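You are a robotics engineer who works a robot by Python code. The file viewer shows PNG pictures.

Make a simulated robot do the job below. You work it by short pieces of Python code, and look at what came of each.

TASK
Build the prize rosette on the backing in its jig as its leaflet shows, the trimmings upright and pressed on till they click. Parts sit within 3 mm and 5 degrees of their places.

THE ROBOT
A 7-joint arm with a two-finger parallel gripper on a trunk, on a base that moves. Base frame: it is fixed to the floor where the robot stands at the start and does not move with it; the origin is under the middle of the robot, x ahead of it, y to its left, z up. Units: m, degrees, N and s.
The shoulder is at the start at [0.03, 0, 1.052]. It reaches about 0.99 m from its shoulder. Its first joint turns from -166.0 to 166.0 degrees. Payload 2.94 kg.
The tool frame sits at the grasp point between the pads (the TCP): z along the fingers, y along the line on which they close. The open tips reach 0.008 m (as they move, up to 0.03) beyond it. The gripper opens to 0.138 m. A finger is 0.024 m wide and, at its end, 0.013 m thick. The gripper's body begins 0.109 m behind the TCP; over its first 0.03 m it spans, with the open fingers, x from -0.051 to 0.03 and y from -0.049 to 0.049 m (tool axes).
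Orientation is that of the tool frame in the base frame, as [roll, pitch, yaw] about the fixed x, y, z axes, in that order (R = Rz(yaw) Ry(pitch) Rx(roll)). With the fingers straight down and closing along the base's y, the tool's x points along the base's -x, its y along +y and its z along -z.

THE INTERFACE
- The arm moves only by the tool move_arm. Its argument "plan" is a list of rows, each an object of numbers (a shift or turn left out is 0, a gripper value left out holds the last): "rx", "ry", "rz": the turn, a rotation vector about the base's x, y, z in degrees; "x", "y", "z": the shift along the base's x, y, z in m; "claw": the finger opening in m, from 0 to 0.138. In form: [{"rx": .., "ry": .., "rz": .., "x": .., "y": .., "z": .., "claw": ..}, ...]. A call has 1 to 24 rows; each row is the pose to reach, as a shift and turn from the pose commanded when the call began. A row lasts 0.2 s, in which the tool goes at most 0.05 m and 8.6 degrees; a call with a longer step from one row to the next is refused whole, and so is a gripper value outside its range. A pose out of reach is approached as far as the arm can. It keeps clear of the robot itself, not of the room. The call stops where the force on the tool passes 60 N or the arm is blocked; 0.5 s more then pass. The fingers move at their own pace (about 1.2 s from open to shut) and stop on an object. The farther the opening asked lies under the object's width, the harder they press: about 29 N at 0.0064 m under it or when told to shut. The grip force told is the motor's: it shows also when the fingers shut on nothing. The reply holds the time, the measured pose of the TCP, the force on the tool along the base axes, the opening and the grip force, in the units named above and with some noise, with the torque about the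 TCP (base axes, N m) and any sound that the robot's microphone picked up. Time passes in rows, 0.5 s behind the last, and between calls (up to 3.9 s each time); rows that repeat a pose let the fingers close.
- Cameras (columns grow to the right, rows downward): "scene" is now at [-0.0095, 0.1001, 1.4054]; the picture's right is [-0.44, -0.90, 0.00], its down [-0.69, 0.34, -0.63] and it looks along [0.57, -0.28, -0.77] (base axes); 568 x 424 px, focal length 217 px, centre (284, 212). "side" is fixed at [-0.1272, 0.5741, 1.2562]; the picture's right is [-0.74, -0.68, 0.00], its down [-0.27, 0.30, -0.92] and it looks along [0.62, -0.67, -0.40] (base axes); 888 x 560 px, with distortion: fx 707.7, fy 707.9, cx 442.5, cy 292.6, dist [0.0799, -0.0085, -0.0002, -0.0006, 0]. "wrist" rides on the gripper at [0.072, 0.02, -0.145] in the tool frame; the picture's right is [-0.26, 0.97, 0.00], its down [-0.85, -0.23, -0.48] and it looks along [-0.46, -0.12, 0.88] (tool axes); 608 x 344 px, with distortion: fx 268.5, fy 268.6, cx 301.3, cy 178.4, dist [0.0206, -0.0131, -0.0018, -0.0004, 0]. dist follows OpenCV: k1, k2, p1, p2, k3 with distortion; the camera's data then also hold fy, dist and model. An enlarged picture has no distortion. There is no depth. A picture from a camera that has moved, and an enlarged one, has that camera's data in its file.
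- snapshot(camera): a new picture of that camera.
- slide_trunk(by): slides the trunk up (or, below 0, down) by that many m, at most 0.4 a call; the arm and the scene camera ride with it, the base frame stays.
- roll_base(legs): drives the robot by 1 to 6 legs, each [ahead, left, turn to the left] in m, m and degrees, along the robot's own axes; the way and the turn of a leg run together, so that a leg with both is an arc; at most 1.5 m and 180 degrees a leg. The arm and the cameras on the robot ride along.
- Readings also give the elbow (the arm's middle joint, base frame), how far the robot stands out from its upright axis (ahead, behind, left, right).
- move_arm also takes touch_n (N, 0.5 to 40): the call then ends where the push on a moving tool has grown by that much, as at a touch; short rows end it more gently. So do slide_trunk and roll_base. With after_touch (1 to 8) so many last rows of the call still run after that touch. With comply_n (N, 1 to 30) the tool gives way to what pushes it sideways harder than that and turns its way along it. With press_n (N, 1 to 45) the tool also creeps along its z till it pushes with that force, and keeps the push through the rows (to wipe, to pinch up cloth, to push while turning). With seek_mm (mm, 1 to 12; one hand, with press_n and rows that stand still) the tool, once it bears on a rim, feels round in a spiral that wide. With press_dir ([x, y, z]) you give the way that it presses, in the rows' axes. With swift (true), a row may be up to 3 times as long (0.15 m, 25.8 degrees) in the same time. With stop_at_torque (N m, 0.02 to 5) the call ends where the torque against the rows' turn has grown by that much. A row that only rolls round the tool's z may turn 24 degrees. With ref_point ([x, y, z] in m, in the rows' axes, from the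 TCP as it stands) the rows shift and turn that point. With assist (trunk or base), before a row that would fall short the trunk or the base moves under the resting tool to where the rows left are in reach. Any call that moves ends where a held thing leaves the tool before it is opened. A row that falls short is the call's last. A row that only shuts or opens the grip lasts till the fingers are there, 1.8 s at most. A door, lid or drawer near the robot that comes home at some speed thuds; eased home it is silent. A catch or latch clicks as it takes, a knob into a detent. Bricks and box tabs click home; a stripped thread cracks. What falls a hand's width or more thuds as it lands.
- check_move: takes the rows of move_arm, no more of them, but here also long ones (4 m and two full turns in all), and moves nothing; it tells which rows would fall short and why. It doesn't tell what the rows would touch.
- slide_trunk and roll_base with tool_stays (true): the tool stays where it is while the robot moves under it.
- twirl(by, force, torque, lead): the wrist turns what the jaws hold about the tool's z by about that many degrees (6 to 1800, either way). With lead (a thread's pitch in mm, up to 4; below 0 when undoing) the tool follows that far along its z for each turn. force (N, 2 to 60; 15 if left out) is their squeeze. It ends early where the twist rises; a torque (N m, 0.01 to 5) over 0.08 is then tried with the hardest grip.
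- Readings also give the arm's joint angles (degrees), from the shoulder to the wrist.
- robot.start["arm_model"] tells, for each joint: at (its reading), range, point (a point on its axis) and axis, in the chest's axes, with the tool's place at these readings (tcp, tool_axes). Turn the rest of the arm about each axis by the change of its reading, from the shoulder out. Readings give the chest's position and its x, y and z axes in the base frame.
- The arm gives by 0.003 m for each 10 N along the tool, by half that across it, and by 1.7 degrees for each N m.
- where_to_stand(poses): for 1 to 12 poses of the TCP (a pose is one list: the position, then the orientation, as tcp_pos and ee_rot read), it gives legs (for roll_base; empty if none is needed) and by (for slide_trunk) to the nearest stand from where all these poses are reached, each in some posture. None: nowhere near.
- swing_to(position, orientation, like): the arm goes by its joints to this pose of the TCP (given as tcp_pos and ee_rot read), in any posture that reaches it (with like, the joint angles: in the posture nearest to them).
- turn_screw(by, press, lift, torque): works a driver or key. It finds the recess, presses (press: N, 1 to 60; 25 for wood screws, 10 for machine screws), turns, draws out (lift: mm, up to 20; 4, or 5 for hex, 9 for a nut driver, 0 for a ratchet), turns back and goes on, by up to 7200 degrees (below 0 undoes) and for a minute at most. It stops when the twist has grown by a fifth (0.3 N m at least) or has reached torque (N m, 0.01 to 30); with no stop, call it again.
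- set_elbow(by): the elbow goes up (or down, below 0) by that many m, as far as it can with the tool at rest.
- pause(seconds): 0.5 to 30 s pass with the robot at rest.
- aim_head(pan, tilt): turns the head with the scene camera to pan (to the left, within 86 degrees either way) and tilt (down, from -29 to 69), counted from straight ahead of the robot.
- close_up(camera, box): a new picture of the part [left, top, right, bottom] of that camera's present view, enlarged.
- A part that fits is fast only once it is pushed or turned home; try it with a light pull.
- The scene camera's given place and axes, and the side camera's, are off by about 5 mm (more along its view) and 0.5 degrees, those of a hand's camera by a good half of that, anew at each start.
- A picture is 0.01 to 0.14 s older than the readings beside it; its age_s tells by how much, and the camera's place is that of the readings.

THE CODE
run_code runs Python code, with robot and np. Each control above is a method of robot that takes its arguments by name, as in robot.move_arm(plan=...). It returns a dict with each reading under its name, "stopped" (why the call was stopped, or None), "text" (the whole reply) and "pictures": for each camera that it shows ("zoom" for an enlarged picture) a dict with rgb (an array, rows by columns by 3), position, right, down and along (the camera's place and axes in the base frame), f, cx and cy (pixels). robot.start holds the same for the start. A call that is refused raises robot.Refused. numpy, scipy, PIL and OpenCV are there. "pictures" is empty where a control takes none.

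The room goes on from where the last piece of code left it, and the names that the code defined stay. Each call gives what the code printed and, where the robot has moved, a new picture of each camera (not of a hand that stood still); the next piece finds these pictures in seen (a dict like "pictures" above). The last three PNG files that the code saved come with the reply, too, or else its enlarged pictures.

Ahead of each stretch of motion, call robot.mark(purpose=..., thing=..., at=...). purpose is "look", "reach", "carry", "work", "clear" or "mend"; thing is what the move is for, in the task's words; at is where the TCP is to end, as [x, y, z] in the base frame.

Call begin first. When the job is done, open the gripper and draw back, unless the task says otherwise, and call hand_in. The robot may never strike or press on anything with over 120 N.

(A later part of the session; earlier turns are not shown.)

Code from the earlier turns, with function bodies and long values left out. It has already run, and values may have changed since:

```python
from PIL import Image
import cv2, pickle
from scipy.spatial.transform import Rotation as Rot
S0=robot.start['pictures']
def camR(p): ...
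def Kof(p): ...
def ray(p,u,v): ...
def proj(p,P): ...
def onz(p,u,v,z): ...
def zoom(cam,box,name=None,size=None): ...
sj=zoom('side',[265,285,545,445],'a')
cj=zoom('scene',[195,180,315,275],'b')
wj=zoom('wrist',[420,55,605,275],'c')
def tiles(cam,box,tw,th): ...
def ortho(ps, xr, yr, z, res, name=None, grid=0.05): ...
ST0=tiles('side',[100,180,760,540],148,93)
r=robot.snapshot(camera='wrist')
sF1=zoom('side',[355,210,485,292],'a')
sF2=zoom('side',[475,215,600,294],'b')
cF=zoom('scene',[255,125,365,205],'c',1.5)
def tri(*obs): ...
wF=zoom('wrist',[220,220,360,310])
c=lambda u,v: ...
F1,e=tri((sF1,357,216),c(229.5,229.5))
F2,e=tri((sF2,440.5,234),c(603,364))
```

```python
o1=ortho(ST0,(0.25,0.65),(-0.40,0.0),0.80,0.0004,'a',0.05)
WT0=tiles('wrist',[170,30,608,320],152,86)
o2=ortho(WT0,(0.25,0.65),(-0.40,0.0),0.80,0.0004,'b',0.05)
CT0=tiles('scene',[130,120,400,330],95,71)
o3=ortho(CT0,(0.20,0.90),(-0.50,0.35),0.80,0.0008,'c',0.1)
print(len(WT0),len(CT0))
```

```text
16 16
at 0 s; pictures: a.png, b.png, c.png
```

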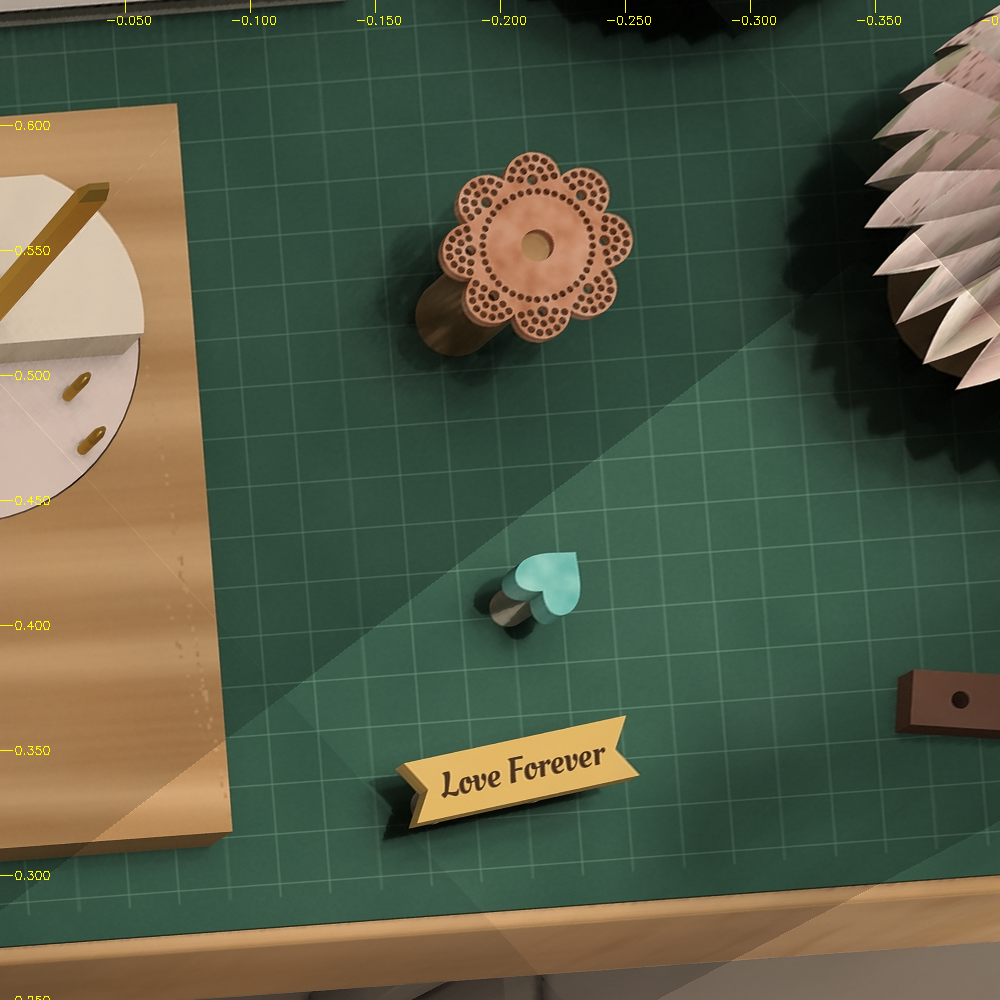

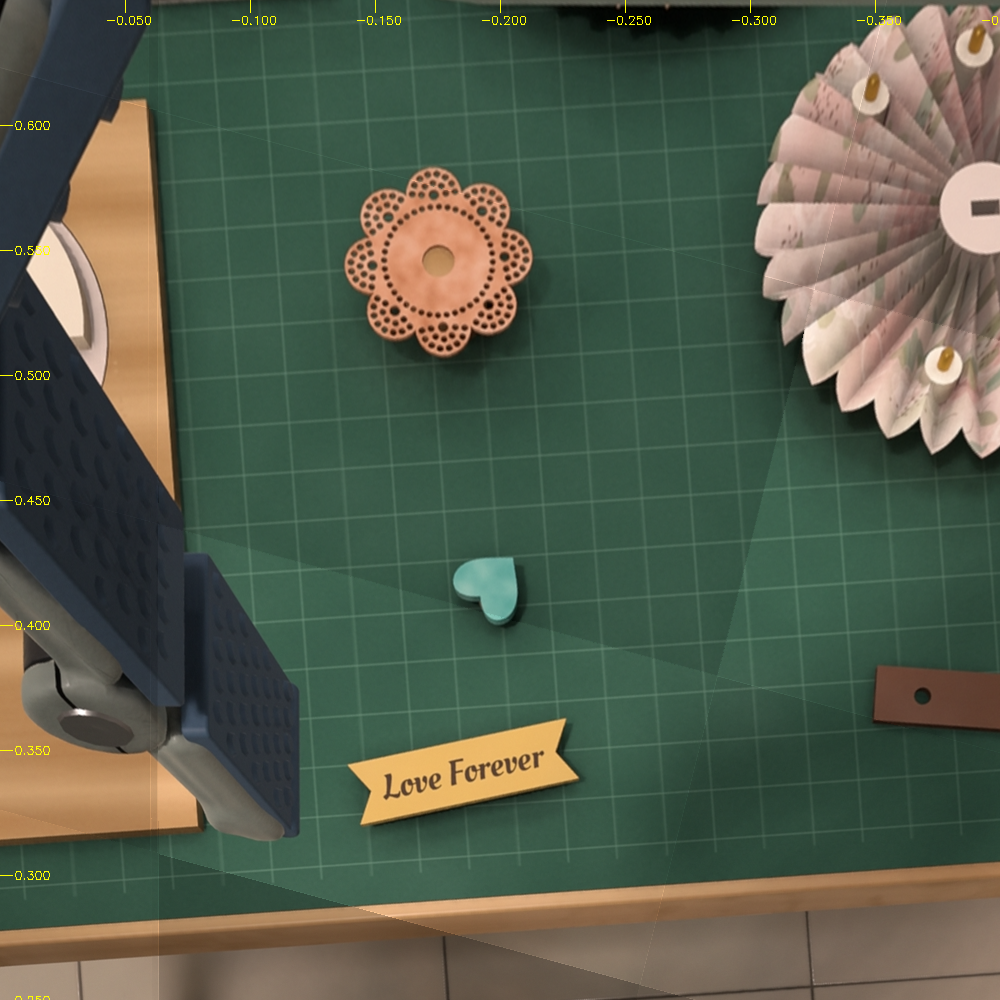

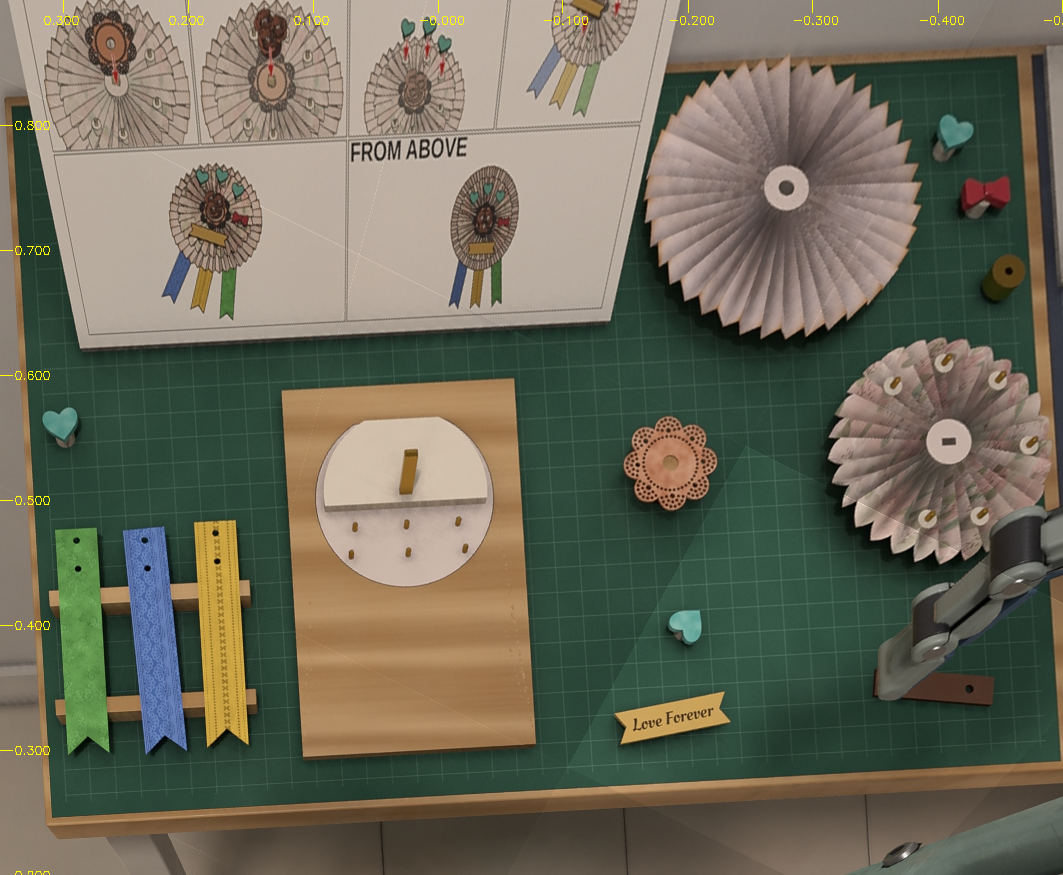

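```python
from scipy.optimize import least_squares
from scipy import ndimage as ndi
def T_(R,t):
    T=np.eye(4);T[:3,:3]=R;T[:3,3]=t;return T
def Rz(a): return Rot.from_euler('z',a,degrees=True).as_matrix()
def Tcam(p): return T_(Rot.from_matrix(camR(p)).as_matrix(),p['position'])
def withT(p,T):
    q=dict(p);q['position']=T[:3,3].copy();q['right'],q['down'],q['along']=T[:3,0].copy(),T[:3,1].copy(),T[:3,2].copy()
    if not p.get('fixed') and p.get('dist') is None: q['cx']=p['cx']-0.5;q['cy']=p['cy']-0.5
    q['fixed']=True
    return q
def dT(x): return T_(Rot.from_rotvec(x[:3]).as_matrix(),x[3:6])
def ap(T,P): return np.asarray(P)@T[:3,:3].T+T[:3,3]
inv=np.linalg.inv
def crossings(p,search=0.006,ur=(0,27),vr=(-13,26),blue=False,off=(0,0,0)):
    # p has pose in mat frame
    res=0.00025;out=[];h,w=p['rgb'].shape[:2]
    n=int(0.009/res);g=np.arange(-n,n+1)*res
    U,V=np.meshgrid(g,g,indexing='ij')
    img=p['rgb'].astype(np.float32)
    for i in range(*ur):
        for j in range(*vr):
            C=np.array([i*0.02,j*0.02,0])+off
            if (C-p['position'])@p['along']<0.03: continue
            c0=proj(p,C)
            if not(0<c0[0]<w and 0<c0[1]<h): continue
            uv=proj(p,np.stack([U+C[0],V+C[1],0*U+C[2]],-1)).astype(np.float32)
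            if uv[...,0].min()<1 or uv[...,1].min()<1 or uv[...,0].max()>w-2 or uv[...,1].max()>h-2: continue
            pa=cv2.remap(img,uv[...,0],uv[...,1],cv2.INTER_LINEAR)
            pb=cv2.GaussianBlur(pa,(0,0),2)
            if blue: gm=(pb[...,2]>pb[...,0]*1.03)&(pb[...,2]>pb[...,1]*1.05)&(pb[...,2]<170)
            else: gm=(pb[...,1]>pb[...,0]*1.15)&(pb[...,1]>pb[...,2]*1.03)&(pb[...,2]>pb[...,0]*0.95)
            if gm.mean()<0.995: continue
            L=np.log(pa.sum(-1)+5)
            d=[];ok=True
            for ax in (1,0):
                pr=np.median(L,ax)*0.5+L.mean(ax)*0.5
                rr=ndi.gaussian_filter1d(pr,1.5,mode='nearest')-ndi.gaussian_filter1d(pr,6,mode='nearest')
                m=int(search/res);k=n-m+np.argmax(rr[n-m:n+m+1])
                oth=np.abs(np.r_[rr[3:max(k-13,3)],rr[k+14:-3]])
                if k in(n-m,n+m) or rr[k]<0.02 or rr[k]<2.5*oth.max() : ok=False;break
                d.append((k-n+0.5*(rr[k-1]-rr[k+1])/(rr[k-1]-2*rr[k]+rr[k+1]))*res)
            if ok:
                Q=(C+[d[0],d[1],0]-p['position'])@camR(p)
                out.append([*C,Q[0]/Q[2],Q[1]/Q[2]])
    return np.array(out).reshape(-1,5)
def gridpose(ps,T0,verbose=True,searches=(0.007,0.003),**kw):
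    if isinstance(ps,dict): ps=[ps]
    T=T0.copy()
    for s in searches:
        D=np.concatenate([crossings(withT(p,T),s,**kw) for p in ps])
        def f(x):
            Q=ap(inv(T@dT(x)),D[:,:3]);return np.r_[((Q[:,:2]/Q[:,2:]-D[:,3:])*Q[:,2:]).ravel()*1000,x[:3]*2,x[3:]*5]
        r=least_squares(f,np.zeros(6),loss='cauchy' if s<0.005 else 'soft_l1',f_scale=0.15,x_scale=0.001)
        T=T@dT(r.x)
        if verbose: print('n',len(D),'med res mm',np.median(np.abs(r.fun)).round(3),'d',np.degrees(r.x[:3]).round(2),(r.x[3:]*1000).round(1))
    return T,D
def matguess(col,row,yaw,res=0.0004,x1=0.65,y1=0.0,z=0.80): return T_(Rz(yaw),[x1-row*res,y1-col*res,z])
Ms=matguess(531,862,4.0);Mw=matguess(519,848,2.8)
TmS,DS=gridpose(ST0,inv(Ms)@Tcam(ST0[0]),searches=(0.007,0.006,0.003))
TmW,DW=gridpose(WT0,inv(Mw)@Tcam(WT0[0]),searches=(0.007,0.006,0.003))
for nm,T,p in[('side',TmS,ST0[0]),('wrist',TmW,WT0[0])]:
    M=Tcam(p)@inv(T);print(nm,M[:3,3],Rot.from_matrix(M[:3,:3]).as_euler('xyz',degrees=True))
Mc=T_(Rz(3.2),[0.299,-0.207,0.80])
TmC,DC=gridpose(CT0,inv(Mc)@Tcam(CT0[0]),searches=(0.007,0.006,0.003))
M=Tcam(CT0[0])@inv(TmC);print('scene',M[:3,3],Rot.from_matrix(M[:3,:3]).as_euler('xyz',degrees=True))
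S=lambda p:withT(p,TmS)
print('NL',tri((S(sj),580,510),(withT(cj,TmC),198,409),(withT(wj,TmW),559,28)))
print('NR',tri((S(sj),865,294),(withT(cj,TmC),441,288),(withT(wj,TmW),335,98)))
print('doily',tri((S(sj),625,47),(withT(cj,TmC),432.5,44),(withT(wj,TmW),256,300)))
```

```text
n 282 med res mm 0.061 d [-0.03 -0.22  0.33] [ 3.7 -1.9  2.9]
n 328 med res mm 0.06 d [-0. -0.  0.] [ 0. -0. -0.]
n 328 med res mm 0.059 d [-0.  0.  0.] [-0. -0. -0.]
n 170 med res mm 0.075 d [-0.03 -0.9   0.97] [ 4.   0.7 -5.8]
n 254 med res mm 0.086 d [-0.   -0.01 -0.01] [ 0.1  0.  -0.2]
n 255 med res mm 0.08 d [-0.   -0.01  0.  ] [ 0. -0. -0.]
side [ 0.3026 -0.2101  0.8013] [-0.2685  0.2892  3.9345]
wrist [ 0.3114 -0.2065  0.7947] [ 0.3401 -0.0774  4.0768]
n 72 med res mm 0.138 d [0.18 0.01 0.11] [-0.5 -3.   9.3]
n 363 med res mm 0.07 d [ 0.18  0.23 -0.12] [-2.4  1.5 -2.9]
n 368 med res mm 0.07 d [-0. -0. -0.] [ 0. -0.  0.]
scene [ 0.2913 -0.203   0.801 ] [0.3426 0.2187 3.3466]
NL (array([0.0172, 0.3102, 0.0058]), [0.3, 0.2, 0.3])
NR (array([0.0171, 0.1264, 0.0062]), [0.1, 0.1, 0.1])
doily (array([0.222 , 0.0134, 0.0192]), [0.2, 0.4, 0.5])
at 0 s; pictures: none, as the robot has not moved
```

```python
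gS=zoom('side',[635,105,770,195],'a',1.3)
gC=zoom('scene',[340,150,425,215],'b',2)
gW=zoom('wrist',[75,170,255,305],'c',2)
```

```text
at 0 s; pictures: a.png, b.png, c.png
```

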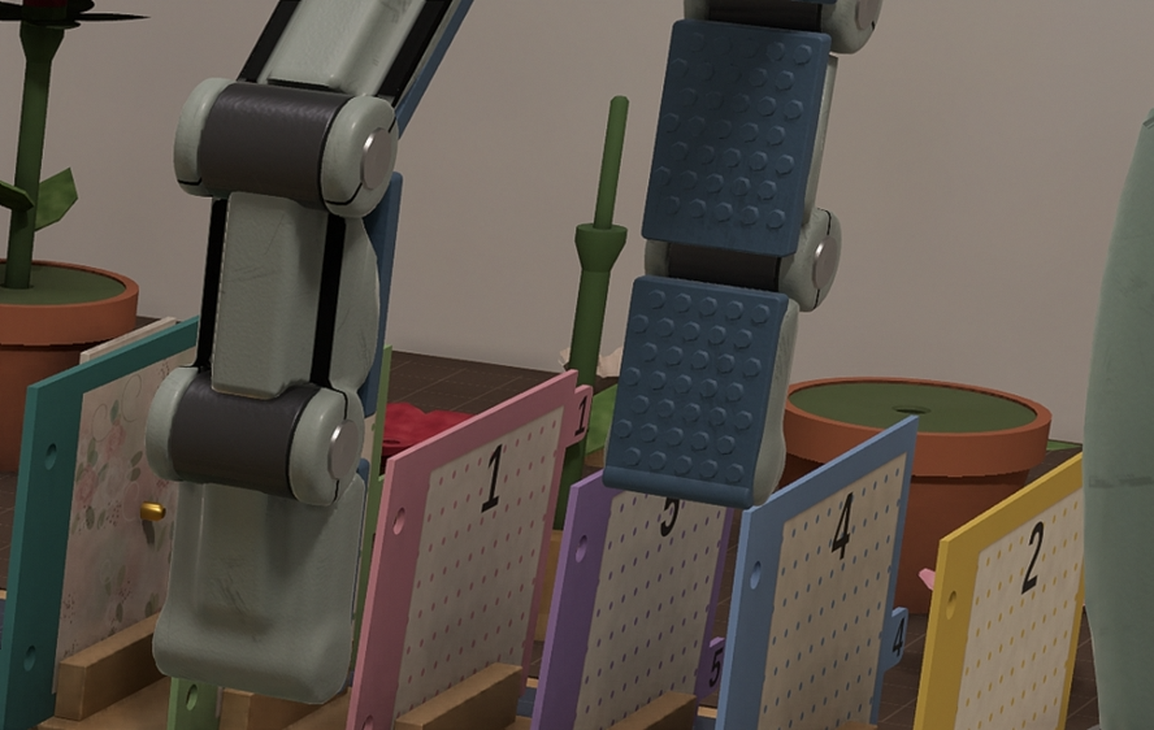

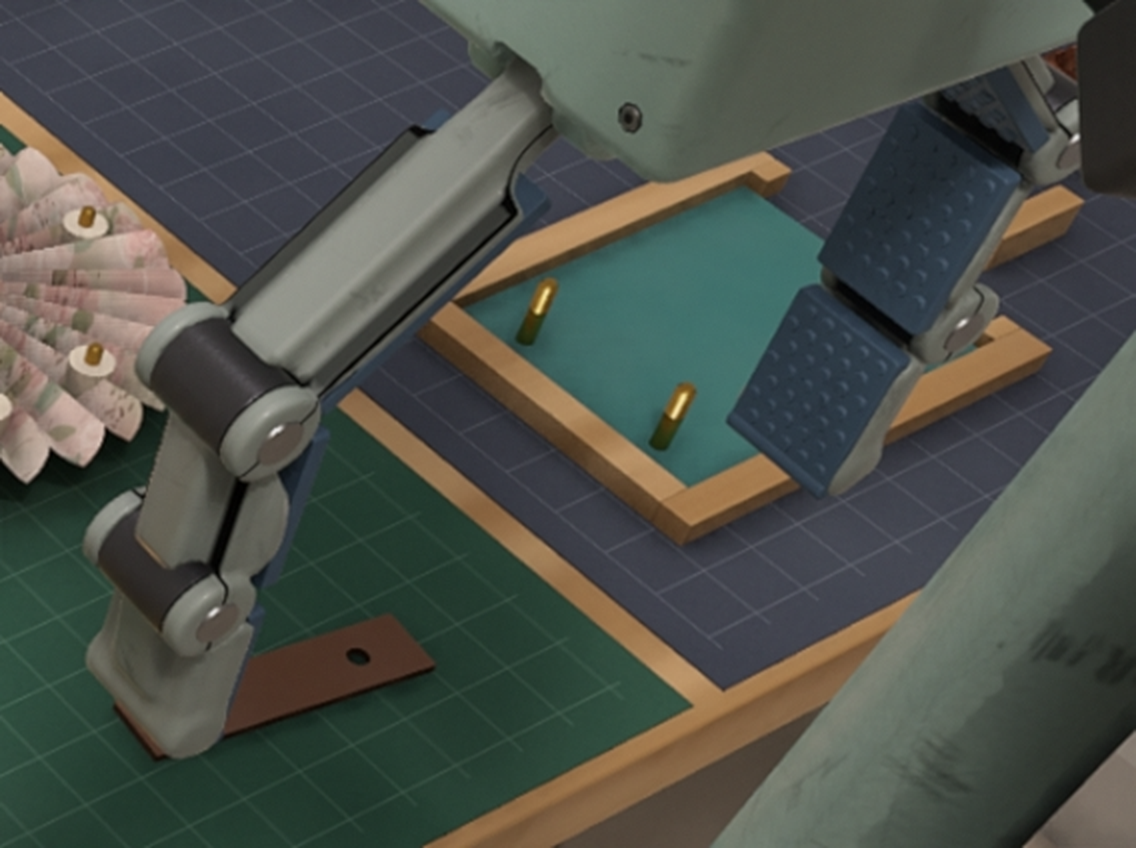

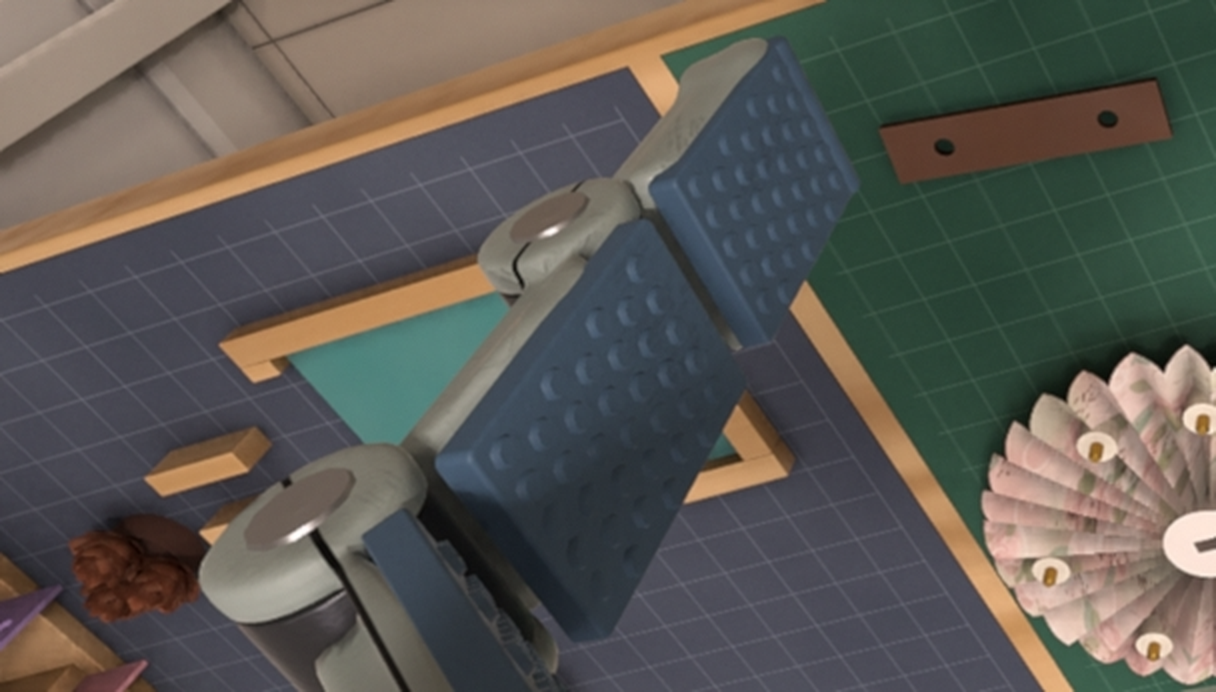

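```python
gW2=zoom('wrist',[400,105,580,235],'a',2)
```

```text
at 0 s; pictures: a.png
```

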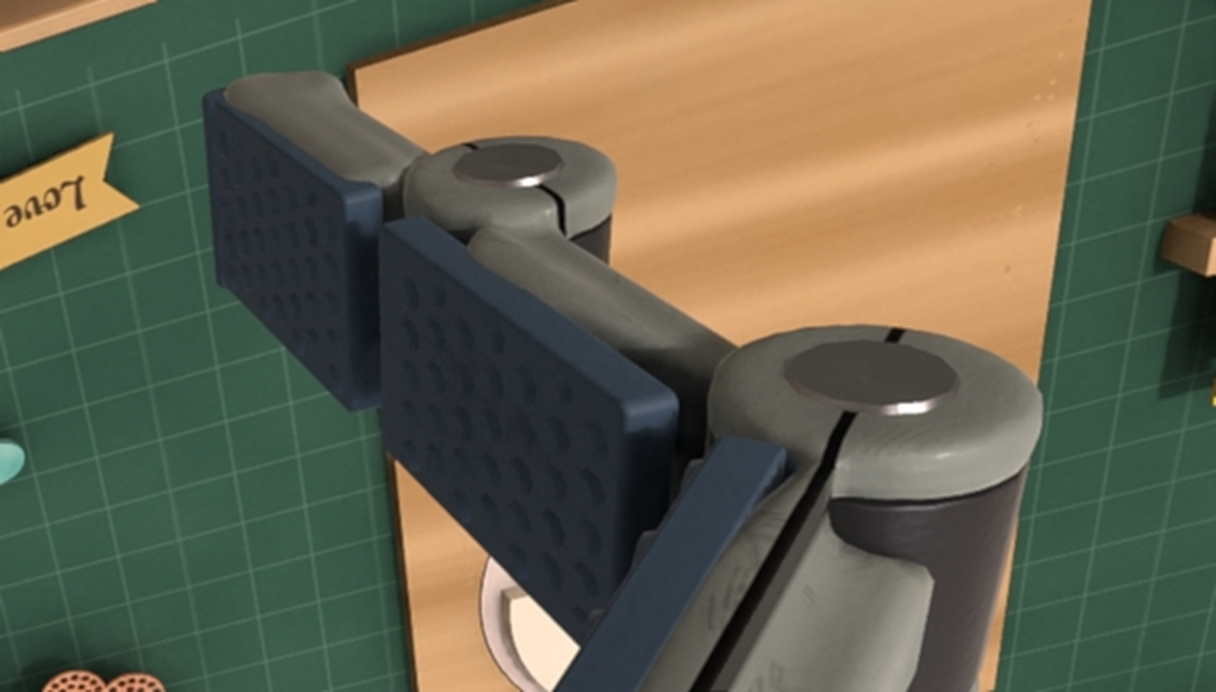

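```python
C_=lambda p:withT(p,TmC);W_=lambda p:withT(p,TmW)
s=lambda u,v:(S(gS),u/1.3-.5,v/1.3-.5);c=lambda u,v:(C_(gC),u/2-.5,v/2-.5);w=lambda u,v:(W_(gW),u/2-.5,v/2-.5);w2=lambda u,v:(W_(gW2),u/2-.5,v/2-.5)
G={'Ld':tri(s(346,451),c(219,624),w2(509,162)),'Lm':tri(s(378,160),c(282,443),w2(871,372)),
'Rd':tri(s(826,261),c(965,326),w(549,215)),
'Rtip+x':tri(s(748,505),c(820,497),w(780,38)),'Rtip-x':tri(s(604,485),c(728,420),w(858,185)),
'Rtop+x':tri(s(781,296),c(905,356),w(662,191)),'Rtop-x':tri(s(635,278),c(803,289),w(765,344))}
for k,v in G.items():print(k,v)
# tool pose from the wrist camera's given place
p=S0['wrist']
am=robot.start['arm_model'];Rt0=Rot.from_matrix(np.array(am['tool_axes']).T).as_matrix()
print(Rt0.T@camR(p))
d=G['Ld'][0]-G['Rd'][0];print(d,np.degrees(np.arctan2(d[0],d[1])))
Rm=Rz(4.0)
mid=(G['Ld'][0]+G['Rd'][0])/2
for k,v in G.items():print(k,Rm@(v[0]-mid))
print('cam',Rm@(TmW[:3,3]-mid))
```

```text
Ld (array([-0.0854,  0.0334,  0.2673]), [0.1, 0.1, 0.1])
Lm (array([-0.0852,  0.0342,  0.3073]), [0.2, 0.2, 0.1])
Rd (array([-0.0962, -0.132 ,  0.2678]), [0.3, 0.8, 0.5])
Rtip+x (array([-0.0941, -0.1194,  0.2307]), [0.1, 0.1, 0.1])
Rtip-x (array([-0.0703, -0.1211,  0.2303]), [0.2, 0.3, 0.3])
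Rtop+x (array([-0.0934, -0.122 ,  0.2635]), [0.2, 0.4, 0.3])
Rtop-x (array([-0.0706, -0.122 ,  0.2632]), [0.3, 0.3, 0.1])
[[-0.2618 -0.8491 -0.4589]
 [ 0.9651 -0.2304 -0.1243]
 [-0.0001 -0.4754  0.8798]]
[ 0.0108  0.1654 -0.0005] 3.7413414940694345
Ld [-0.0004  0.0829 -0.0002]
Lm [-0.0002  0.0837  0.0397]
Rd [ 0.0004 -0.0829  0.0002]
Rtip+x [ 0.0016 -0.0702 -0.0368]
Rtip-x [ 0.0255 -0.0702 -0.0373]
Rtop+x [ 0.0025 -0.0727 -0.004 ]
Rtop-x [ 0.0252 -0.0711 -0.0044]
cam [-0.0618  0.0183  0.1201]
at 0 s; pictures: none, as the robot has not moved
```

```python
YAW=3.87
Rm=Rz(YAW)
tcp_m=mid+Rm.T@np.array([0.0136,0,-0.0293])
TBM=T_(Rm,np.array([0.2342,-0.2662,1.037])-Rm@tcp_m);print(TBM)
sB=zoom('side',[312,312,437,387],'a',1.5)
cB=zoom('scene',[212,193,267,234],'b',2)
sT=zoom('side',[192,385,330,470],'c',1.5)
```

```text
[[ 0.9977 -0.0675  0.      0.3079]
 [ 0.0675  0.9977  0.     -0.2109]
 [ 0.      0.      1.      0.7987]
 [ 0.      0.      0.      1.    ]]
at 0 s; pictures: a.png, b.png, c.png
```

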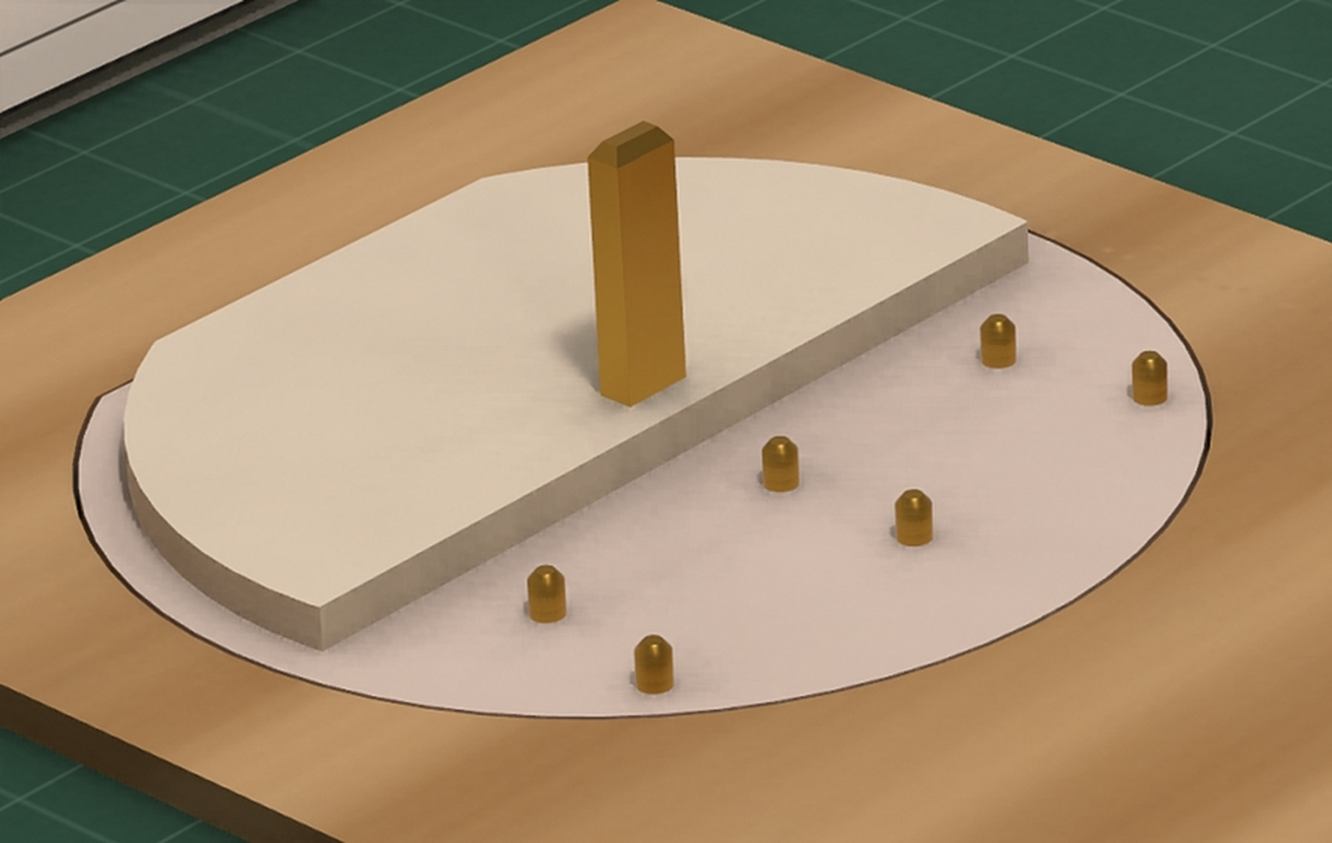

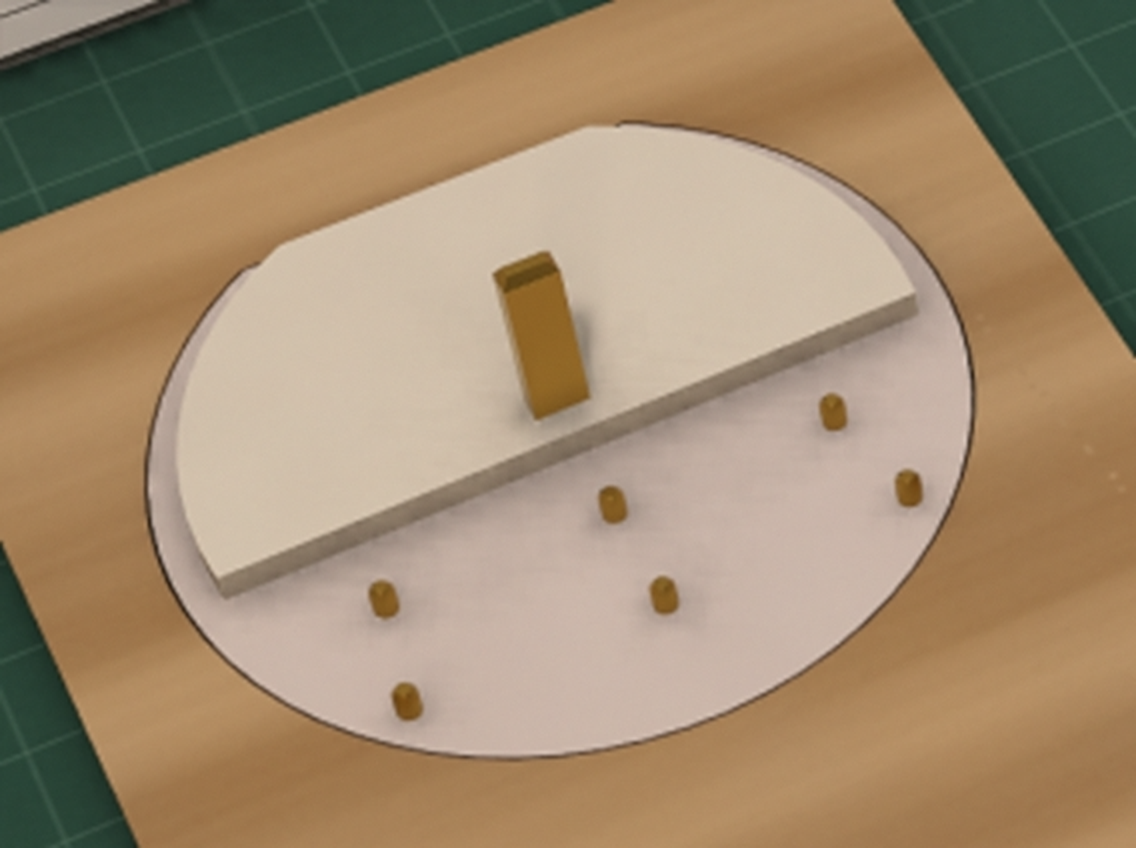

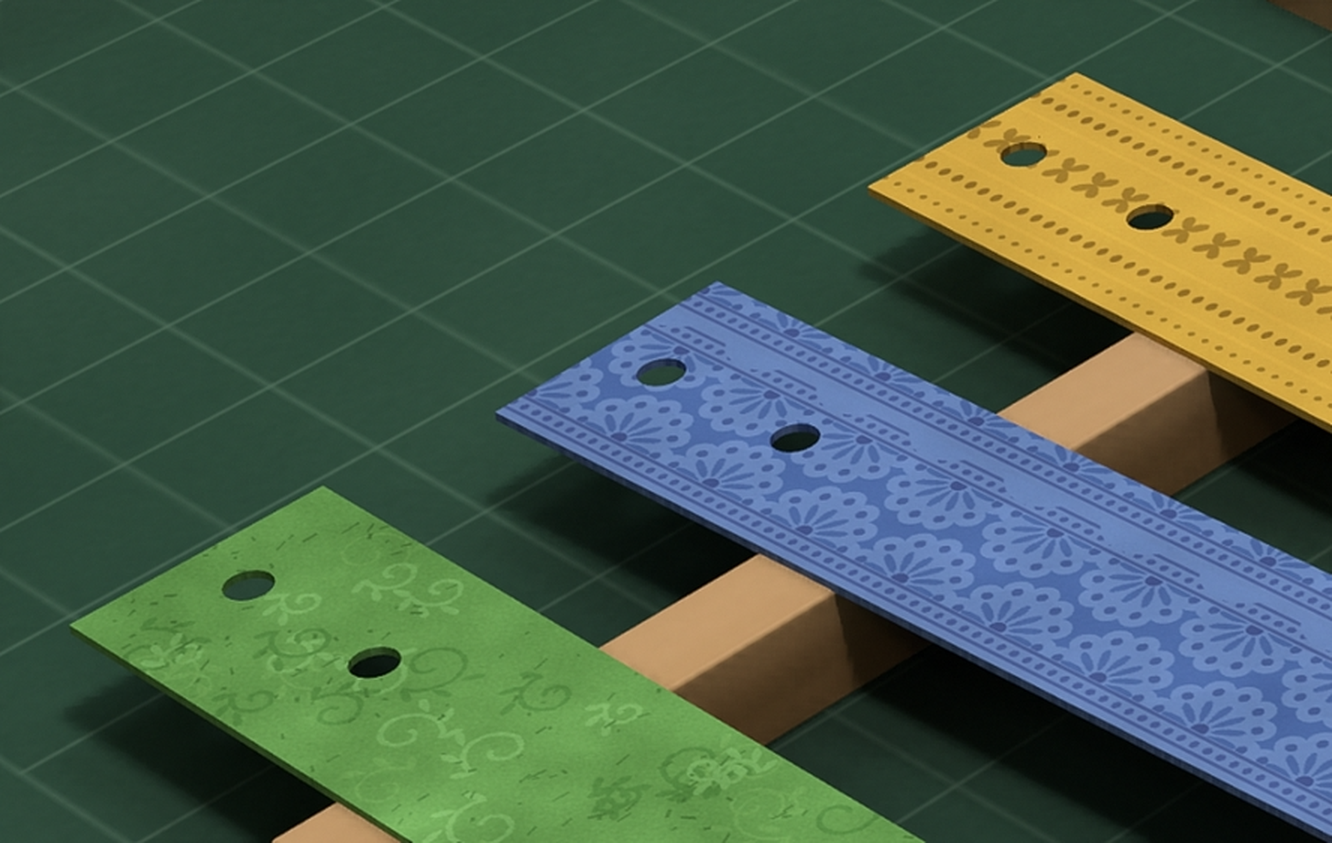

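```python
def ob(p,k): return lambda u,v:(p,(u+.5)/k-.5,(v+.5)/k-.5)
s=ob(S(sB),1.5);c=ob(C_(cB),2)
print('spacer L top',tri(s(321,606),c(220,577)),'bot',tri(s(323,651),c(226,598)))
print('spacer R top',tri(s(1027,222),c(915,293)),'bot',tri(s(1027,262),c(917,313)))
print('post FL base',tri(s(630,406),c(537,419)),'FR',tri(s(686,376),c(589,398)))
print('post FL sh',tri(s(618,168),c(504,293)),'FR',tri(s(674,139),c(559,271)),'BL',tri(s(587,157),c(493,273)))
print('post top',tri(s(630,133),c(525,263)))
for uv in[(630,406),(686,376),(601,394)]:print(onz(*s(*uv),0.012))
pins={}
for k,a,b,base in[('B1',(546,568),(381,587),(547.5,613)),('B2',(653,638),(404,689),(654,684)),('Y1',(780,439),(610,492),(780.5,482)),('Y2',(913,492),(662,582),(914,536)),('G1',(997.5,317),(831,400),(998,359)),('G2',(1150,354),(907,476),(1150,396))]:
    X,e=tri(s(*a),c(*b));pins[k]=onz(*s(*base),0.006);print(k,X,e,pins[k],onz(*s(*a),0.012))
print('pin dia',np.linalg.norm(onz(*s(895,530),0.007)-onz(*s(933,530),0.007)))
cT=zoom('scene',[150,222,230,306],'b',2.5)
_=ortho([S(p) for p in ST0],(0.01,0.22),(0.33,0.53),0.0155,0.0002,'a',0.02)
_=ortho([C_(p) for p in CT0],(0.01,0.22),(0.33,0.53),0.0155,0.0002,'c',0.02)
```

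```text
spacer L top (array([0.209 , 0.2813, 0.0118]), [0.1, 0.1]) bot (array([0.2092, 0.2814, 0.0058]), [0.0, 0.0])
spacer R top (array([0.2088, 0.1548, 0.0119]), [0.1, 0.1]) bot (array([0.2092, 0.1548, 0.006 ]), [0.1, 0.1])
post FL base (array([0.2147, 0.2229, 0.0118]), [0.0, 0.0]) FR (array([0.2142, 0.2135, 0.0123]), [0.0, 0.0])
post FL sh (array([0.2144, 0.2232, 0.045 ]), [0.0, 0.0]) FR (array([0.2141, 0.2135, 0.0452]), [0.0, 0.0]) BL (array([0.2196, 0.2231, 0.0448]), [0.1, 0.1])
post top (array([0.2171, 0.218 , 0.0469]), [0.0, 0.0])
[0.2146 0.2231 0.012 ]
[0.2145 0.2131 0.012 ]
[0.2196 0.223  0.012 ]
B1 [0.1937 0.2589 0.0122] [0.2, 0.2] [0.1942 0.2589 0.006 ] [0.1943 0.2586 0.012 ]
B2 [0.1722 0.2631 0.0122] [0.2, 0.2] [0.1726 0.2632 0.006 ] [0.1727 0.2628 0.012 ]
Y1 [0.1936 0.2183 0.0122] [0.1, 0.1] [0.1942 0.2181 0.006 ] [0.1941 0.218  0.012 ]
Y2 [0.1718 0.2182 0.0121] [0.2, 0.2] [0.1722 0.2181 0.006 ] [0.1722 0.2179 0.012 ]
G1 [0.1937 0.1777 0.0122] [0.2, 0.2] [0.1943 0.1774 0.006 ] [0.1943 0.1773 0.012 ]
G2 [0.1721 0.1735 0.0122] [0.1, 0.1] [0.1727 0.1731 0.006 ] [0.1725 0.1731 0.012 ]
pin dia 0.004615442134335133
at 0 s; pictures: b.png, a.png, c.png
```

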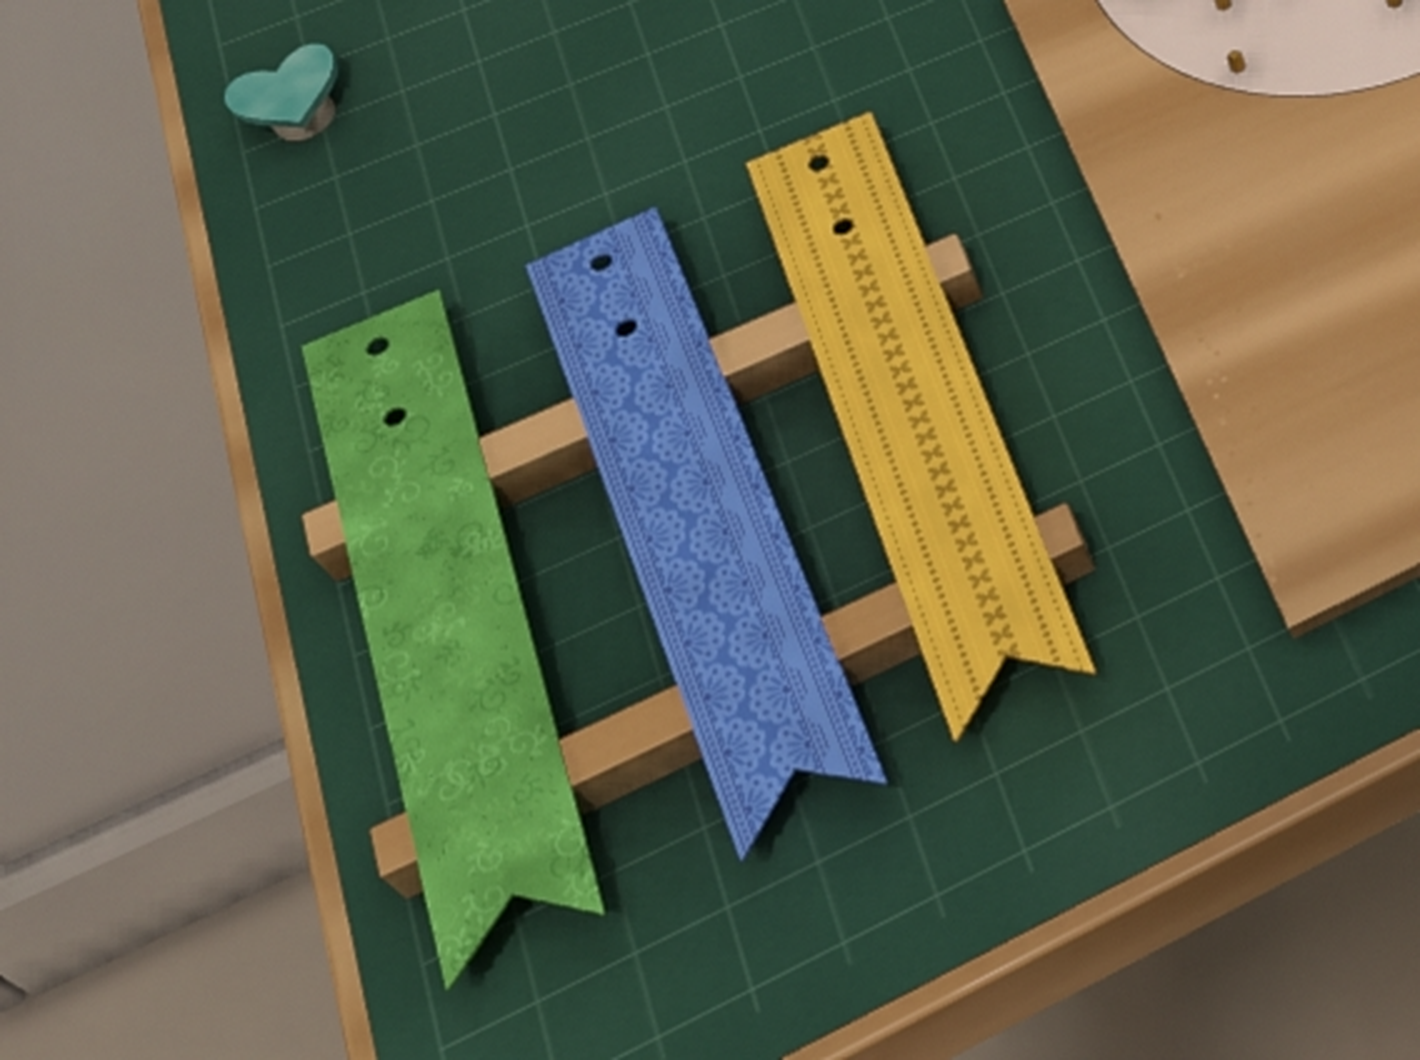

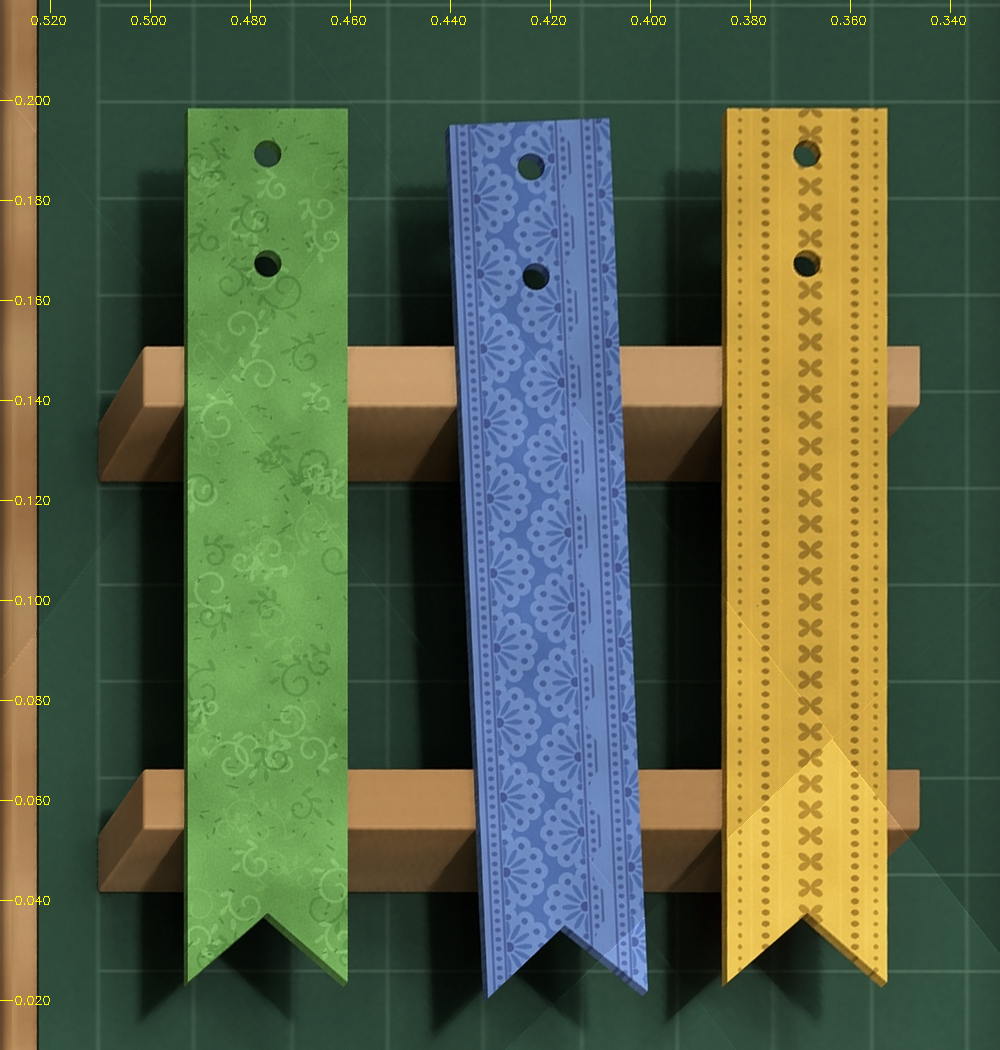

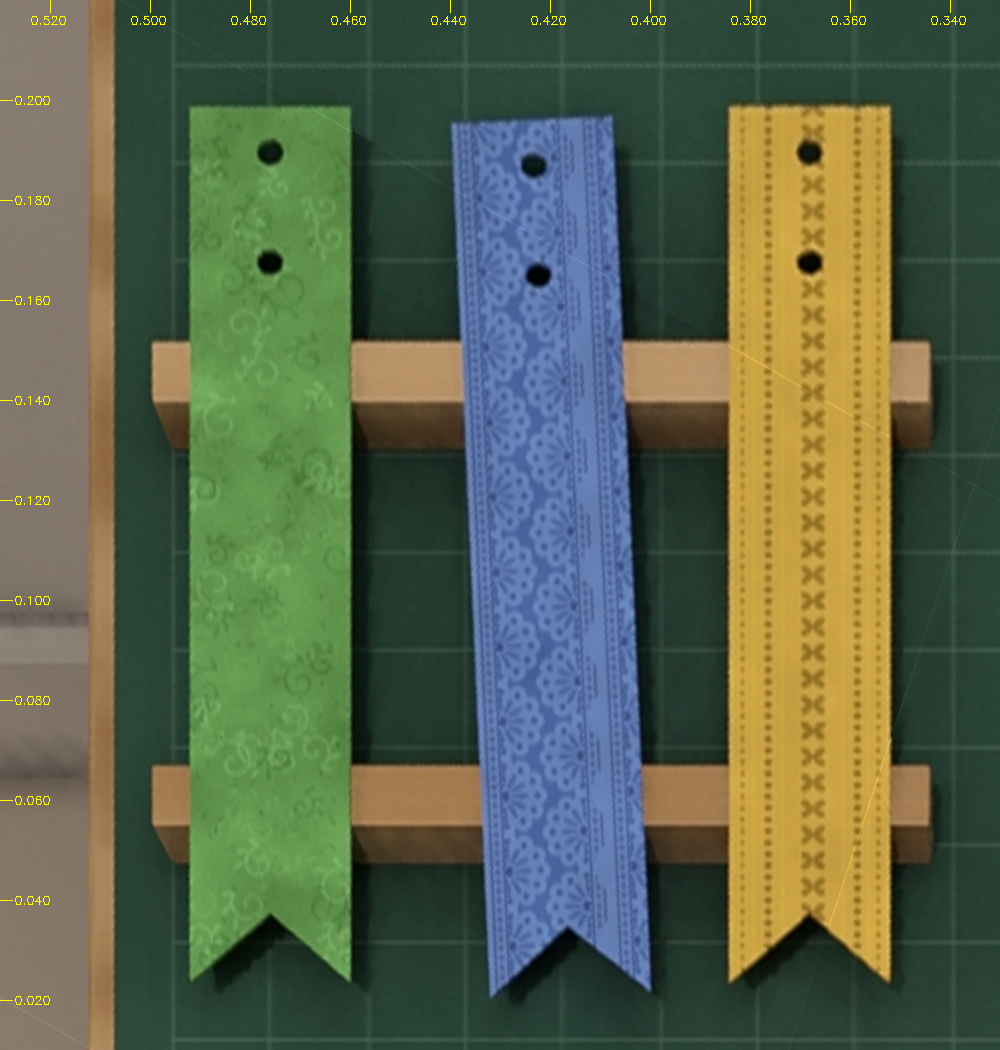

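```python
from scipy.spatial.transform import Slerp
DOWN=np.diag([-1.,1,-1])
MNT=T_(Rot.from_matrix(Rt0.T@camR(S0['wrist'])).as_matrix(),[0.072,0.02,-0.145])
def toolT(p=None):
    if p is None: p=robot.snapshot(camera='wrist')['pictures']['wrist']
    return Tcam(p)@inv(MNT)
CMD=toolT(S0['wrist']);CLAW=0.138;print(CMD)
def mpose(u,v,z,yaw=0): return TBM@T_(Rz(yaw)@DOWN,[u,v,z])
def rowof(T,T0,claw=None):
    d=T[:3,3]-T0[:3,3];r=Rot.from_matrix(T[:3,:3]@T0[:3,:3].T).as_rotvec(degrees=True)
    o=dict(x=float(d[0]),y=float(d[1]),z=float(d[2]),rx=float(r[0]),ry=float(r[1]),rz=float(r[2]))
    if claw is not None:o['claw']=float(np.clip(claw,0,0.138))
    return o
def smooth(Ts,step=0.04,astep=7.5,blend=0.04,nmin=2):
    # poses along a rounded polyline with eased ends
    L=[0]
    for a,b in zip(Ts,Ts[1:]):
        L.append(L[-1]+max(np.linalg.norm(b[:3,3]-a[:3,3])/step,np.degrees(Rot.from_matrix(b[:3,:3]@a[:3,:3].T).magnitude())/astep,1e-6))
    L=np.array(L);P=np.array([T[:3,3] for T in Ts]);sl=Slerp(L,Rot.from_matrix([T[:3,:3] for T in Ts]))
    lin=lambda s:(np.array([np.interp(s,L,P[:,k]) for k in range(3)]),sl(np.clip(s,0,L[-1])))
    def mix(a,b,t): return a[0]*(1-t)+b[0]*t,Slerp([0,1],Rot.concatenate([a[1],b[1]]))(t)
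    def at(s):
        for i in range(1,len(L)-1):
            b=min(blend/step,(L[i]-L[i-1])*0.5,(L[i+1]-L[i])*0.5)
            if abs(s-L[i])<b:
                t=(s-L[i]+b)/(2*b);return mix(mix(lin(L[i]-b),lin(L[i]),t),mix(lin(L[i]),lin(L[i]+b),t),t)
        return lin(s)
    n=nmin
    while True:
        wv=np.array([min(1,(k+1)/2.5,(n-k)/3) for k in range(n)])
        if wv.sum()>=L[-1]:break
        n+=1
    ss=np.cumsum(wv)/wv.sum()*L[-1]
    return [T_(r.as_matrix(),p) for p,r in map(at,ss)]
LAST=None
def brief(r):
    print('t',r['time'],'stop',r['stopped'],'tcp',r['tcp_pos'],'F',r['force'],'gap',r['finger_gap'],'gf',r['gripper_force'])
    known=('time','tcp_pos','ee_rot','force:','torque','finger_gap','gripper_force','joint angles','elbow','trunk travel','robot x','stands out','chest','head pan')
    for l in r['text'].split('\n'):
        if not l.startswith(known):print('   ',l)
def run(Ts,claws=None,quiet=False,**kw):
    global CMD,CLAW,LAST
    if claws is None: claws=[None]*len(Ts)
    for i in range(0,len(Ts),24):
        rows=[rowof(T,CMD,c) for T,c in zip(Ts[i:i+24],claws[i:i+24])]
        r=robot.move_arm(plan=rows,**kw);LAST=r
        for c in claws[i:i+24]:
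            if c is not None:CLAW=c
        if not quiet: brief(r)
        if r['stopped'] or 'press_n' in kw or 'comply_n' in kw:
            CMD=toolT(r['pictures']['wrist']) if 'wrist' in r['pictures'] else toolT();return r
        CMD=Ts[i:i+24][-1].copy()
    return r
def go(*Ts,claw=None,claw_at=0,step=0.04,astep=7.5,blend=0.04,hold=0,nmin=2,**kw):
    P=smooth([CMD,*Ts],step,astep,blend,nmin);P+=[P[-1]]*hold
    cl=[None]*len(P)
    if claw is not None: cl[min(int(claw_at*len(P)),len(P)-1)]=claw
    return run(P,cl,**kw)
def grip(c,n=1): return run([CMD.copy()]*n,[c]+[None]*(n-1))
def chk(*Ts):
    r=robot.check_move(plan=[rowof(T,CMD) for T in Ts]);print(r['text'])
def up(T,dz):
    T=T.copy();T[2,3]+=dz;return T
# arm model
AX=np.array(am['axis']);AX/=np.linalg.norm(AX,axis=1)[:,None];PT=np.array(am['point']);Q0=np.array(am['at']);RNG=np.array(am['range'])
def fk(q,chest=None):
    T=np.eye(4) if chest is None else chest.copy();pts=[]
    for a,p,d in zip(AX,PT,np.radians(np.asarray(q)-Q0)):
        pts.append(ap(T,p));R=Rot.from_rotvec(a*d).as_matrix();T=T@T_(R,p-R@p)
    return T@T_(Rt0,am['tcp']),np.array(pts)
def p6(T): return [float(x) for x in np.r_[T[:3,3],Rot.from_matrix(T[:3,:3]).as_euler('xyz',degrees=True)]]
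chk(mpose(0.113,0.3686,0.12),mpose(0.113,0.3686,0.04),mpose(0.118,0.218,0.035),mpose(0.113,0.476,0.04),mpose(0.12,0.16,0.035,11))
sR=zoom('side',[660,190,716,228],'a');wR=zoom('wrist',[45,262,105,300],'b',1.5)
cc=zoom('scene',[200,250,440,424],'c',1.5)
```

```text
[[-1.      0.0001 -0.0001  0.2342]
 [ 0.0001  1.      0.0002 -0.2662]
 [ 0.0001  0.0002 -1.      1.037 ]
 [ 0.      0.      0.      1.    ]]
every row is in reach
at 0 s; pictures: scene, wrist, side, a.png, b.png, c.png
```

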